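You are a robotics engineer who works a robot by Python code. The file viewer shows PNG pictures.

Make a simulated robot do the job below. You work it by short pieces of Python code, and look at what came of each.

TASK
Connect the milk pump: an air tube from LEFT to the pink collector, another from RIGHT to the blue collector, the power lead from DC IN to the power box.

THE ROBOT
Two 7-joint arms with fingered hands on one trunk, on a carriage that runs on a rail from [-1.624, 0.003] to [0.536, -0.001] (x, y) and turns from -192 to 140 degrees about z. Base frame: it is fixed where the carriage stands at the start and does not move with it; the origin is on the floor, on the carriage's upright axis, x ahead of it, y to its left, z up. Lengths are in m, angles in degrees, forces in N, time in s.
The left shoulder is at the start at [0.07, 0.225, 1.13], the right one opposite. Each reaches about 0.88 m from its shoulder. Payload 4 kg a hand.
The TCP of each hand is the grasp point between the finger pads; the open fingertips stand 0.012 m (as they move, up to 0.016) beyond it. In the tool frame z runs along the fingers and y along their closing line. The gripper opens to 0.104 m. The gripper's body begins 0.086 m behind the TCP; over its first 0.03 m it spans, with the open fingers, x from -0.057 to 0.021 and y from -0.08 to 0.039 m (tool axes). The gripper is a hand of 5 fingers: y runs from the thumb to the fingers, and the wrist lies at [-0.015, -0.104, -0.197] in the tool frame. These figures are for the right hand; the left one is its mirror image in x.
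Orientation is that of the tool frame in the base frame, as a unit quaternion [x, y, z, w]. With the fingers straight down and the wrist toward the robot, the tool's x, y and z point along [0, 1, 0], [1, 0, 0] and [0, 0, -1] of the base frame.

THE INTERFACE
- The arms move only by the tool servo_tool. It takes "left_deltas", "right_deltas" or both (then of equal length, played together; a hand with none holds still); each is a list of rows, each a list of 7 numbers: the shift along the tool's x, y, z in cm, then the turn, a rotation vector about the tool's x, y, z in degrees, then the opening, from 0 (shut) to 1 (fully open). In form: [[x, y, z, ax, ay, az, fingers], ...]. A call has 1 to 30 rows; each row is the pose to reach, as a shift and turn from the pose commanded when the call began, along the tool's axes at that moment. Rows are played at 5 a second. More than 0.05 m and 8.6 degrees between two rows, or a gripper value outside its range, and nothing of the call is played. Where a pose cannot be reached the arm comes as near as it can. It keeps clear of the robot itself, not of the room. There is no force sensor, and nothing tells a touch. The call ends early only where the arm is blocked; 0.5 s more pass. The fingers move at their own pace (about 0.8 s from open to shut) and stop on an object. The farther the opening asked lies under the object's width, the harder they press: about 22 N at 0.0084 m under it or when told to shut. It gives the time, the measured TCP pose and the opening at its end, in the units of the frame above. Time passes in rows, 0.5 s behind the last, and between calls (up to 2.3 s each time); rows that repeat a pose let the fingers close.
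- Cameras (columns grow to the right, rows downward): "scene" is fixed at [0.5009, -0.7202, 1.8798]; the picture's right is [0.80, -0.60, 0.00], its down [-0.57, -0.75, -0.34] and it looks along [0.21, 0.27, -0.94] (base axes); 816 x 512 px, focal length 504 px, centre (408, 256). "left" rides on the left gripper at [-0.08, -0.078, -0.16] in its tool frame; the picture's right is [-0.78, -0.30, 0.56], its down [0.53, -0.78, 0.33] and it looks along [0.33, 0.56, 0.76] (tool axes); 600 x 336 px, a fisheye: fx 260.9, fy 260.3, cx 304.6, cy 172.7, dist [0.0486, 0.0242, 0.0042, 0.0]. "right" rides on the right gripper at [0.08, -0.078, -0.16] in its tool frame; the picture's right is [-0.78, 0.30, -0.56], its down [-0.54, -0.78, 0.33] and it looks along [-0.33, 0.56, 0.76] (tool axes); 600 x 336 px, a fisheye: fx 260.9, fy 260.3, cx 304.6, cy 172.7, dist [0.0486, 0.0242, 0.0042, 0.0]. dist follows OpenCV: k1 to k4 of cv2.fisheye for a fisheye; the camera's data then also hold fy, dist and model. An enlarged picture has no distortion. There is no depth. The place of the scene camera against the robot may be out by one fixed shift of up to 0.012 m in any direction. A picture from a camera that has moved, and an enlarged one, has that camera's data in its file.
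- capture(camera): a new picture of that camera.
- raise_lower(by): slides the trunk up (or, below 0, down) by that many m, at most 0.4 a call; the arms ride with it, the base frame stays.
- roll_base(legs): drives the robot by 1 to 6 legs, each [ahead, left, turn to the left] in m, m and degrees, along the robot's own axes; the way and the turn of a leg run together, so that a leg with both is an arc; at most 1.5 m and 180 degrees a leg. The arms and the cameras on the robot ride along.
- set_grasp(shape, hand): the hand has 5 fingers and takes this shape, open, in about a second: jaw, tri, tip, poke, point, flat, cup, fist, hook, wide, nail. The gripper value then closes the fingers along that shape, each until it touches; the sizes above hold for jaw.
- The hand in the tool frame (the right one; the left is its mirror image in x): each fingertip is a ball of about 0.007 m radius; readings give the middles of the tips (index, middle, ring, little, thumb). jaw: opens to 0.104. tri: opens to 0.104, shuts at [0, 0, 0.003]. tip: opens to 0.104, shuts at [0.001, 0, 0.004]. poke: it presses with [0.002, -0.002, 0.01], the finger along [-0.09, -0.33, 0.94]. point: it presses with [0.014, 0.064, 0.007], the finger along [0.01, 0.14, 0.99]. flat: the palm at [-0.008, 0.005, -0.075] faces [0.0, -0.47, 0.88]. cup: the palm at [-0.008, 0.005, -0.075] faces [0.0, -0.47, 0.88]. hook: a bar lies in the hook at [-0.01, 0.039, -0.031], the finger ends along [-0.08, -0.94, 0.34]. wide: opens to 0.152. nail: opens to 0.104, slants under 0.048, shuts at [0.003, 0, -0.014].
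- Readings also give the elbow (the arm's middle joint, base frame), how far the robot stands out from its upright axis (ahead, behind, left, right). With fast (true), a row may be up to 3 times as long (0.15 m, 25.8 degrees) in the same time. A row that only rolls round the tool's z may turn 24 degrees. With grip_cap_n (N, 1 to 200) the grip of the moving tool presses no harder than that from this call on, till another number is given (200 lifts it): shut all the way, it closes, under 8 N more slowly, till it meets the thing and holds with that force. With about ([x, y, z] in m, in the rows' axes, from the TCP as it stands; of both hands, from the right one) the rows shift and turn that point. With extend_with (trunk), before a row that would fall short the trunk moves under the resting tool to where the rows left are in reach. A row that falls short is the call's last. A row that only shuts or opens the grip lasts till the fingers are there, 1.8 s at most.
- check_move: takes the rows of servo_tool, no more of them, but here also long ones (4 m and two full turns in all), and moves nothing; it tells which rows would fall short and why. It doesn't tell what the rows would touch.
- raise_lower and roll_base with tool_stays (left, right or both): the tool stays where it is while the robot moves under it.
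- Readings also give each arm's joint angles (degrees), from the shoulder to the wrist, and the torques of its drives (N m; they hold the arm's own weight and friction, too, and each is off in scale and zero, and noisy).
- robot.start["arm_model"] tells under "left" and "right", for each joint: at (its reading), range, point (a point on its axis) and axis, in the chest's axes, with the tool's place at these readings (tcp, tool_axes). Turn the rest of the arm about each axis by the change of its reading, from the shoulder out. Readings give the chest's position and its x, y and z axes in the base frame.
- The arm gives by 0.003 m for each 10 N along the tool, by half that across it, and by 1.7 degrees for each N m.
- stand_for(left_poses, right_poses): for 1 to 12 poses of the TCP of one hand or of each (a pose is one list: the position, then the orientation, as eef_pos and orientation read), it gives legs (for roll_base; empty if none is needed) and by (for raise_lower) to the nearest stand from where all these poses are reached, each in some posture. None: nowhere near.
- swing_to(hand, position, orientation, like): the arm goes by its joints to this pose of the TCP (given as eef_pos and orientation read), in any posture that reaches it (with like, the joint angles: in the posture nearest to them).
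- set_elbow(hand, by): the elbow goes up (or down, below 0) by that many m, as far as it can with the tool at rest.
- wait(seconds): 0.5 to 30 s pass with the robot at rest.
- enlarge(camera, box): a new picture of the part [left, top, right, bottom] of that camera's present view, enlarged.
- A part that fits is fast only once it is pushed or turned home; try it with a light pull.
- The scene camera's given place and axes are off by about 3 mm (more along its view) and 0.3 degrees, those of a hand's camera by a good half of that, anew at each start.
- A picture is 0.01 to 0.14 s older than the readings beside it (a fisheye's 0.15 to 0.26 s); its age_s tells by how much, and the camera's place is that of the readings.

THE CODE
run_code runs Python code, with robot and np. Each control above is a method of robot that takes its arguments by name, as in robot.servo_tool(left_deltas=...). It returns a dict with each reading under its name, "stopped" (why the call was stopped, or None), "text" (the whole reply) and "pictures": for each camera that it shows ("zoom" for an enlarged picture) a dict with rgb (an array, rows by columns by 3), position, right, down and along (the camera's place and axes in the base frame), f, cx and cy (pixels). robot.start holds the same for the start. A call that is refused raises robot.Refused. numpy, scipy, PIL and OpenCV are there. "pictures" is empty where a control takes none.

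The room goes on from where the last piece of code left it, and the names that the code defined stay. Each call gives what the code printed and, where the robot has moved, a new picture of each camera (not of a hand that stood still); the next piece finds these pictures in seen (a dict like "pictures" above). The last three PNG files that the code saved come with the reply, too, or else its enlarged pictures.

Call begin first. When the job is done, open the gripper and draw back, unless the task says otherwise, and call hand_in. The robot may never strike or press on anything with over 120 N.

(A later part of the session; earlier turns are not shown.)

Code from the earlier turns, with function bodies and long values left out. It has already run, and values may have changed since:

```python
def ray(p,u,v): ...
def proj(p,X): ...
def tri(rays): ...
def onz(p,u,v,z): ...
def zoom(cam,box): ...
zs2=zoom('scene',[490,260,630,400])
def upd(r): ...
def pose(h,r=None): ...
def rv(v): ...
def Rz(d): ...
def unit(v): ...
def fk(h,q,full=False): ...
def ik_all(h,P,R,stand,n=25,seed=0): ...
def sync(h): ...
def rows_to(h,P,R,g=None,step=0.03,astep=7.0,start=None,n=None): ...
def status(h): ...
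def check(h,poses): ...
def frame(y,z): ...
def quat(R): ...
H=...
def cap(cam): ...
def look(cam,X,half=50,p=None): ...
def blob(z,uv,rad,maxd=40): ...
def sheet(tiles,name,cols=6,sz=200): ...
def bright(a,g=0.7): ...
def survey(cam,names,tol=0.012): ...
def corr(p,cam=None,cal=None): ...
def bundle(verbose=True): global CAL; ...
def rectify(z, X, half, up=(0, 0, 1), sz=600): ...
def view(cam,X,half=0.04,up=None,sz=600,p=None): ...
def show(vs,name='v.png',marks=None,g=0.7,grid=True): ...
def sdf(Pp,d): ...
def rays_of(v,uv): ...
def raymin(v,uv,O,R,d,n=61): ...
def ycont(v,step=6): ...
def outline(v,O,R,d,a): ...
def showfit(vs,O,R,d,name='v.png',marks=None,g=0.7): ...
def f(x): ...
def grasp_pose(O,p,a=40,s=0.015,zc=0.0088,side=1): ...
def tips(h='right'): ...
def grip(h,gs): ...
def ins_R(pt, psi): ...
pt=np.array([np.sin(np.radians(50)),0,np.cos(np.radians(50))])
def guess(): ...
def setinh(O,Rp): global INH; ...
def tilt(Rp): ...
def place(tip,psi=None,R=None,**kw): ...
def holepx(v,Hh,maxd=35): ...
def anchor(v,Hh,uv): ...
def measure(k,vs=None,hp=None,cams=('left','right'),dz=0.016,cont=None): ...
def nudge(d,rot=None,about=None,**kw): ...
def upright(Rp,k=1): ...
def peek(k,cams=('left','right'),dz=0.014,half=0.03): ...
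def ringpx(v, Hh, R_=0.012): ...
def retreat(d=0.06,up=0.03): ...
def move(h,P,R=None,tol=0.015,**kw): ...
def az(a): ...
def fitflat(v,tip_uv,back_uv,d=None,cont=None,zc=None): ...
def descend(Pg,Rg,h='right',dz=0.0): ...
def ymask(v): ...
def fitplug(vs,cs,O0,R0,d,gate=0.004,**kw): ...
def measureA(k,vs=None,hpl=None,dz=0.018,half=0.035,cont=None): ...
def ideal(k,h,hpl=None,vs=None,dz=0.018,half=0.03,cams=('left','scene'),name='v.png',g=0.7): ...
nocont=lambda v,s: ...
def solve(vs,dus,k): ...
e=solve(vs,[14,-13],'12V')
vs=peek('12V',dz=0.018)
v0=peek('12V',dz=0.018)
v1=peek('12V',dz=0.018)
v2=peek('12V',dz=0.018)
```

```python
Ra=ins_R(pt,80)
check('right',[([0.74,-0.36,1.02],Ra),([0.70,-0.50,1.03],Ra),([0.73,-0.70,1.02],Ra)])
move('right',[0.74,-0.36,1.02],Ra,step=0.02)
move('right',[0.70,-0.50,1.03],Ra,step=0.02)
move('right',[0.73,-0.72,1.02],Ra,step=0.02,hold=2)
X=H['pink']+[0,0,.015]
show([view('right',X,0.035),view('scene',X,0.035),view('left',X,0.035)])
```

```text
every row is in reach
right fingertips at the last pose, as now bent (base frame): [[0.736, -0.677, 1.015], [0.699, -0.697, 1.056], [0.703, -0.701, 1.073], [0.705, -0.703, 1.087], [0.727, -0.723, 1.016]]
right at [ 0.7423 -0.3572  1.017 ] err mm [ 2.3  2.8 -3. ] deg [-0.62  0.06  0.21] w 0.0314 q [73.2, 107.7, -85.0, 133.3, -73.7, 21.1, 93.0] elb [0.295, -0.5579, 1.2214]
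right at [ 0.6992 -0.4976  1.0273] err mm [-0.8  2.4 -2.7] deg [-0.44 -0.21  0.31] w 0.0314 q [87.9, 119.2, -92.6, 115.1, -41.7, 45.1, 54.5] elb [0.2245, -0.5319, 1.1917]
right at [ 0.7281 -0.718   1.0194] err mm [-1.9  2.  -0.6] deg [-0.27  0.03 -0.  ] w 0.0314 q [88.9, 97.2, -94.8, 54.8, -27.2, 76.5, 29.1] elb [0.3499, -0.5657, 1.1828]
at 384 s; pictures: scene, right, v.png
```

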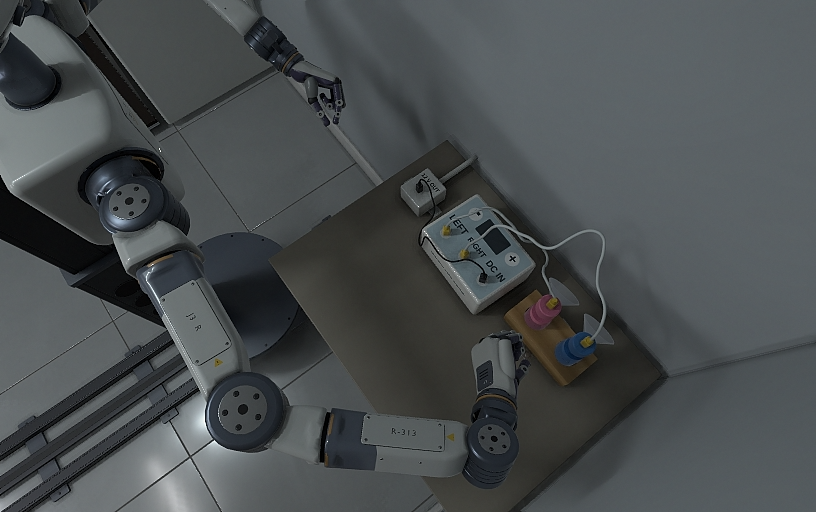

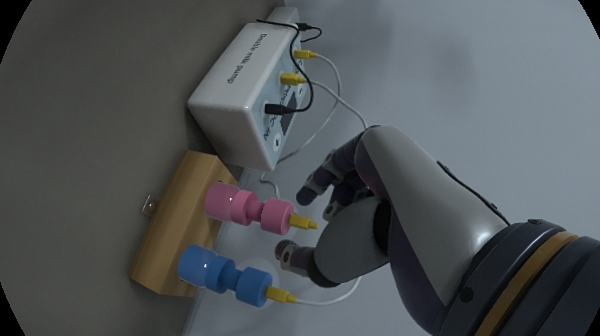

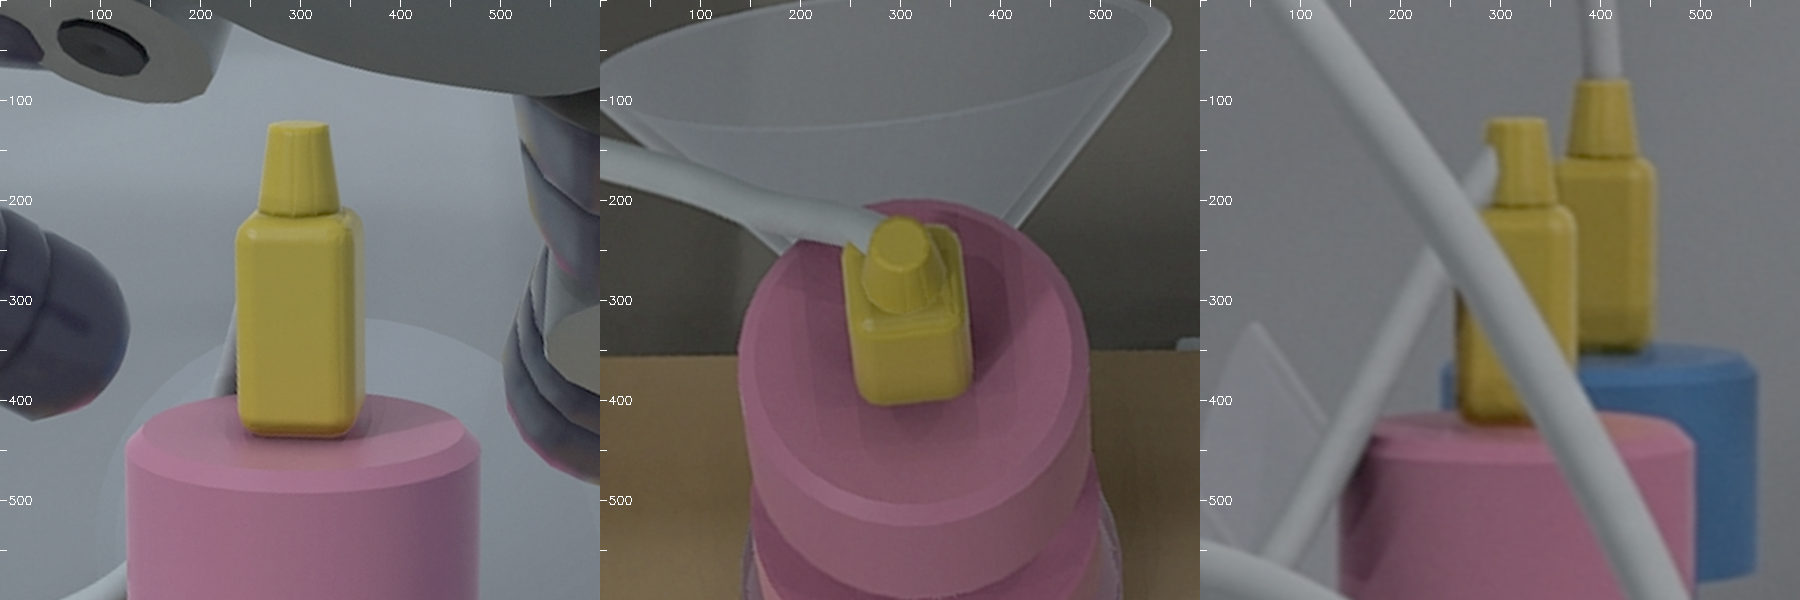

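```python
vs=[view('right',H[k]+[0,0,.015],0.03) for k in ('DC','blue')]
move('right',[0.64,-0.62,1.08],ins_R(pt,60),step=0.02,hold=1)
X=[0.86,-0.735,0.97]
z0=dict(zs2,cam='scene');v0=rectify(z0,X,0.1,(1,0,0))
v1=view('scene',X,0.1)
upd(robot.wait(seconds=30))
v2=view('scene',X,0.1)
show([v0,v1,v2])
vs=[view('right',H[k]+[0,0,.015],0.03,sz=400) for k in ('LEFT','RIGHT','DC','pink')]
show(vs,'a.png',g=.6)
```

```text
right at [ 0.6389 -0.6174  1.0764] err mm [-1.1  2.6 -3.6] deg [-0.01 -0.1   0.07] w 0.0314 q [84.1, 129.5, -82.1, 107.7, -42.0, 47.5, 63.6] elb [0.1717, -0.4995, 1.2006]
at 416 s; pictures: scene, right, v.png, a.png
```

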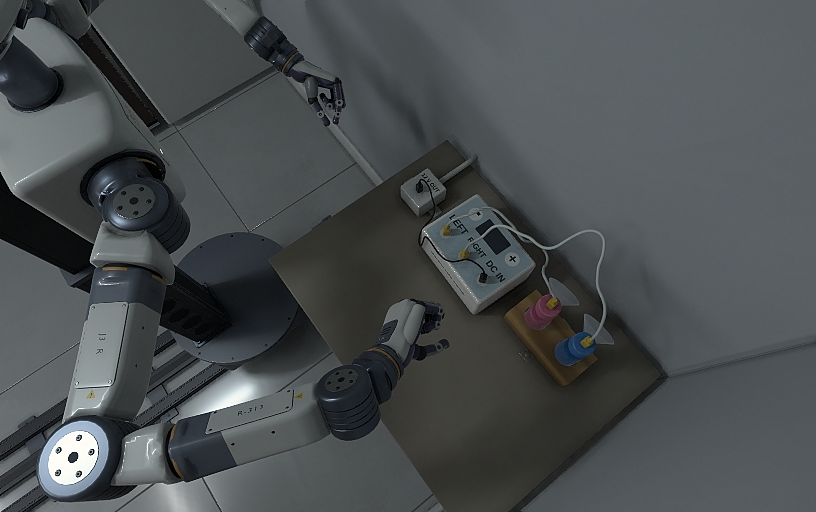

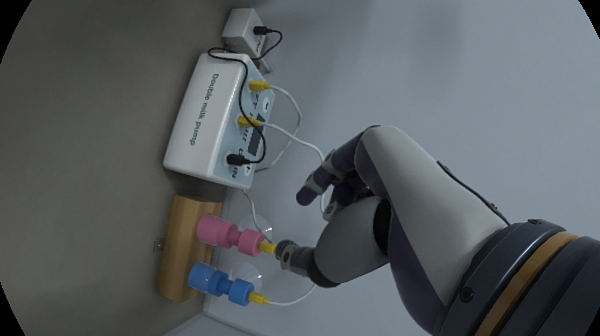

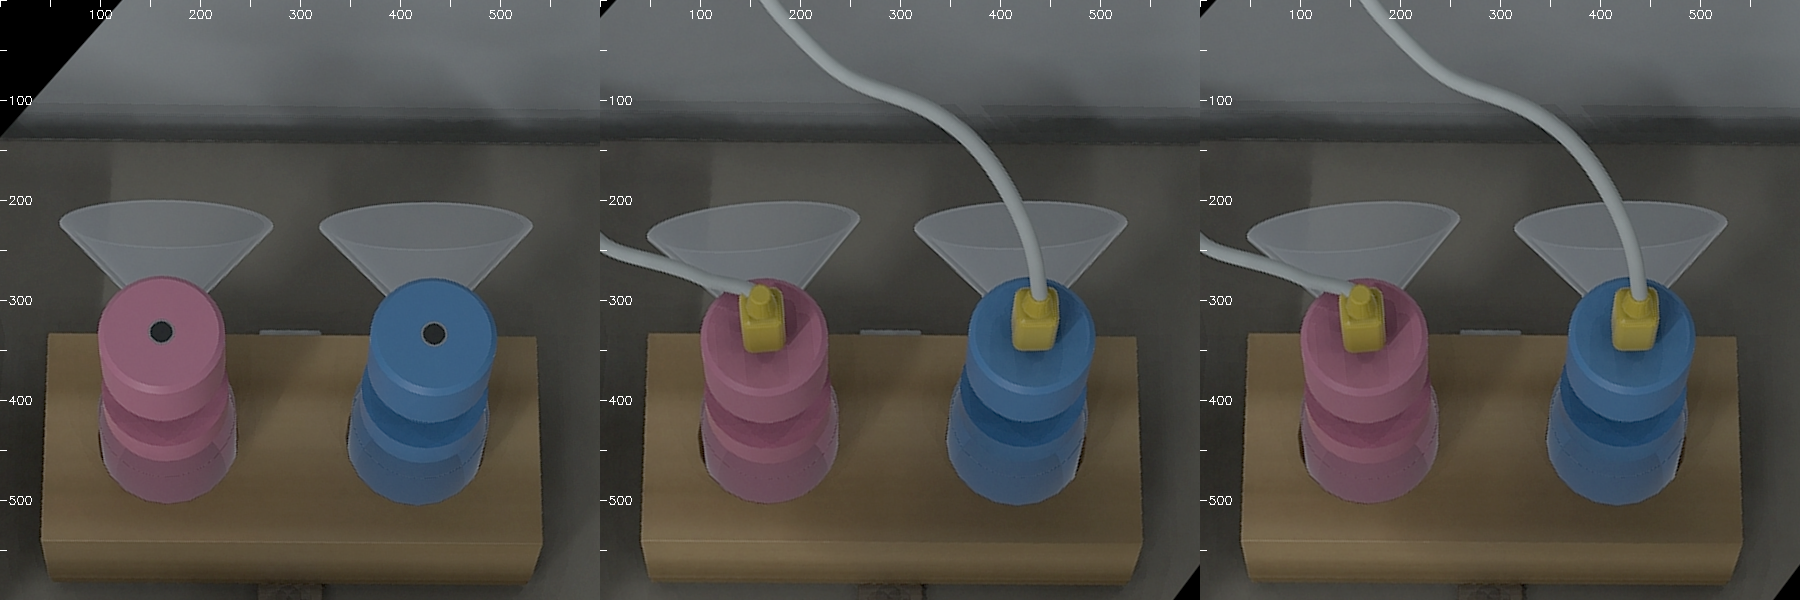

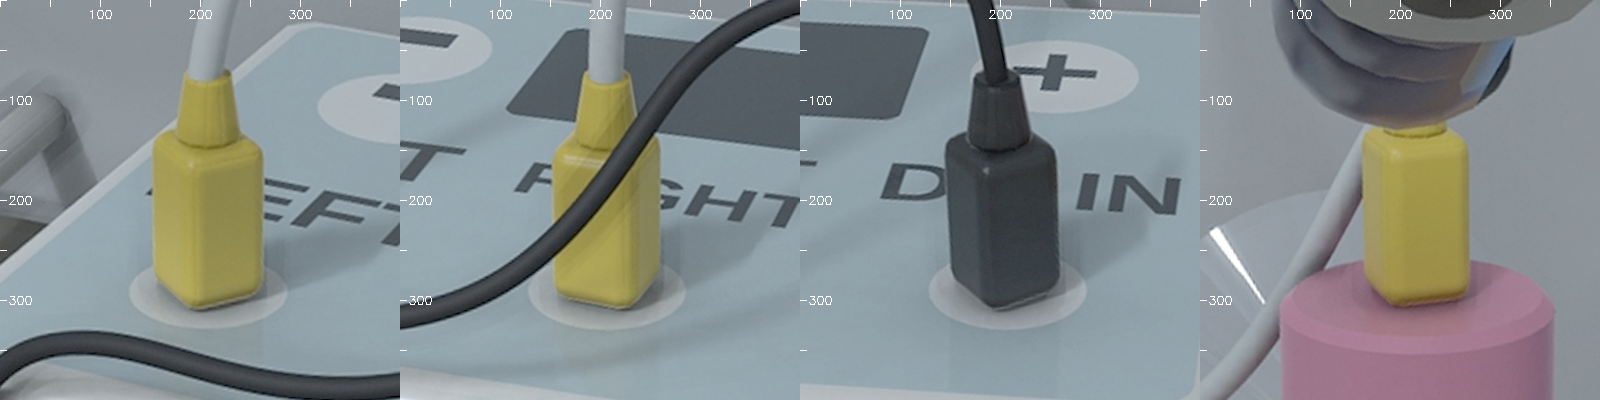

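```python
vs=[view('right',H[k]+[0,0,.015],0.03,sz=400) for k in ('blue','12V')]+[view('left',H['12V']+[0,0,.015],0.03,sz=400)]
show(vs,'a.png',g=.6)
move('left',[0.72,0.0,1.0],g=0.05,step=0.025)
move('right',[0.60,-0.62,1.12],g=1.0,step=0.02,hold=3)
grip('left',[.5,1,1,1])
r=upd(robot.roll_base(legs=[[-0.15,0,0]]));print(r['robot x, y, heading'],r['right_width'],r['left_width'])
z=zoom('scene',[380,150,660,400])
```

```text
left at [ 0.722  -0.0001  1.0008] err mm [ 2.  -0.1  0.8] deg [-0.04  0.11  0.24] w 0.005 q [104.1, 50.8, -125.3, 125.2, 57.5, 1.4, 96.5] elb [0.5971, 0.4732, 1.2264]
right at [ 0.6002 -0.6188  1.1179] err mm [ 0.2  1.2 -2.1] deg [-0.12 -0.29  0.2 ] w 0.1036 q [83.3, 134.9, -75.6, 107.6, -39.0, 54.9, 64.1] elb [0.1495, -0.4794, 1.2059]
w 0.0964 [-0.0003, 0.0569, 0.0021] [0.0002, -0.0594, 0.0011] [0.7218, -0.0002, 1.0006]
[0.1554, -0.0, 0.0] 0.1037 0.0964
at 428 s; pictures: scene, right, left, a.png
```

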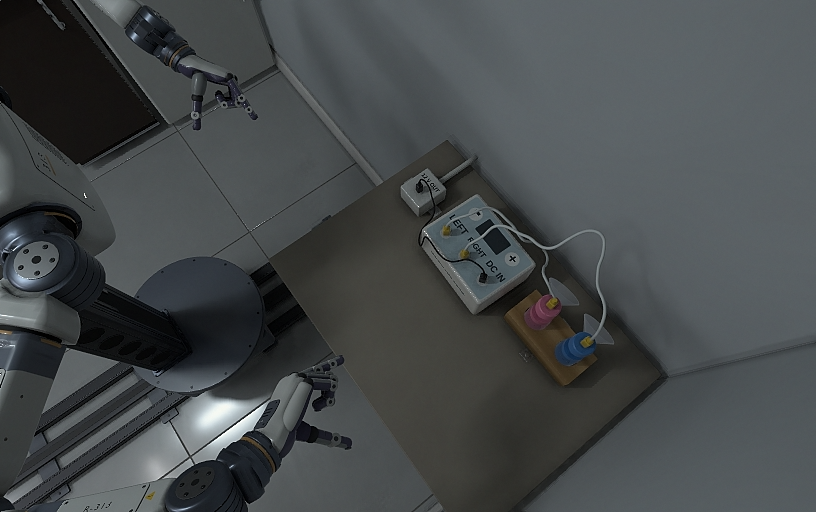

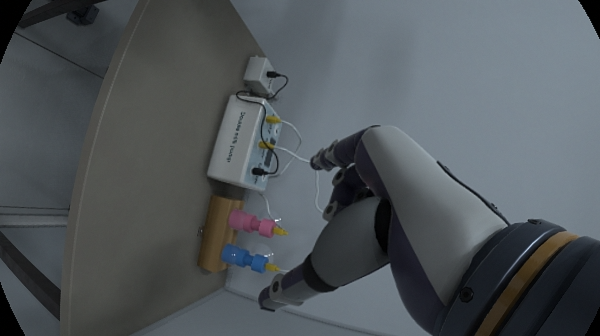

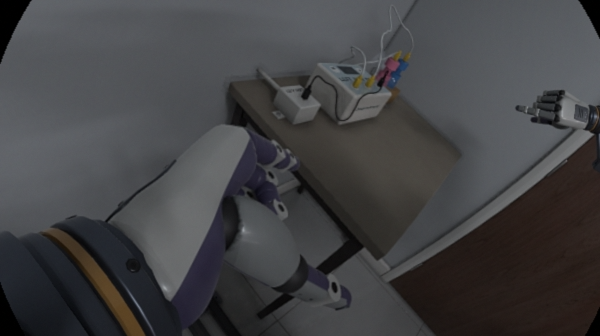

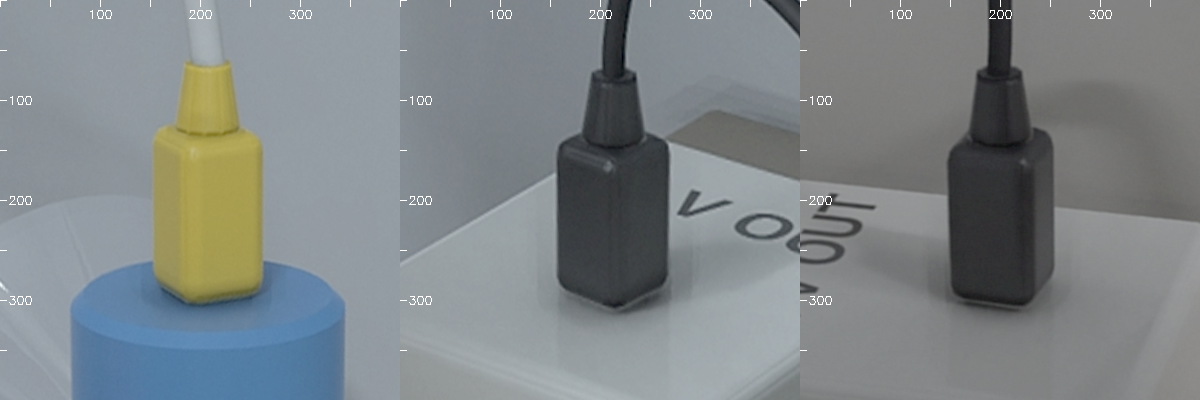

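Request:
hand_in()

```text
Handed in.
```

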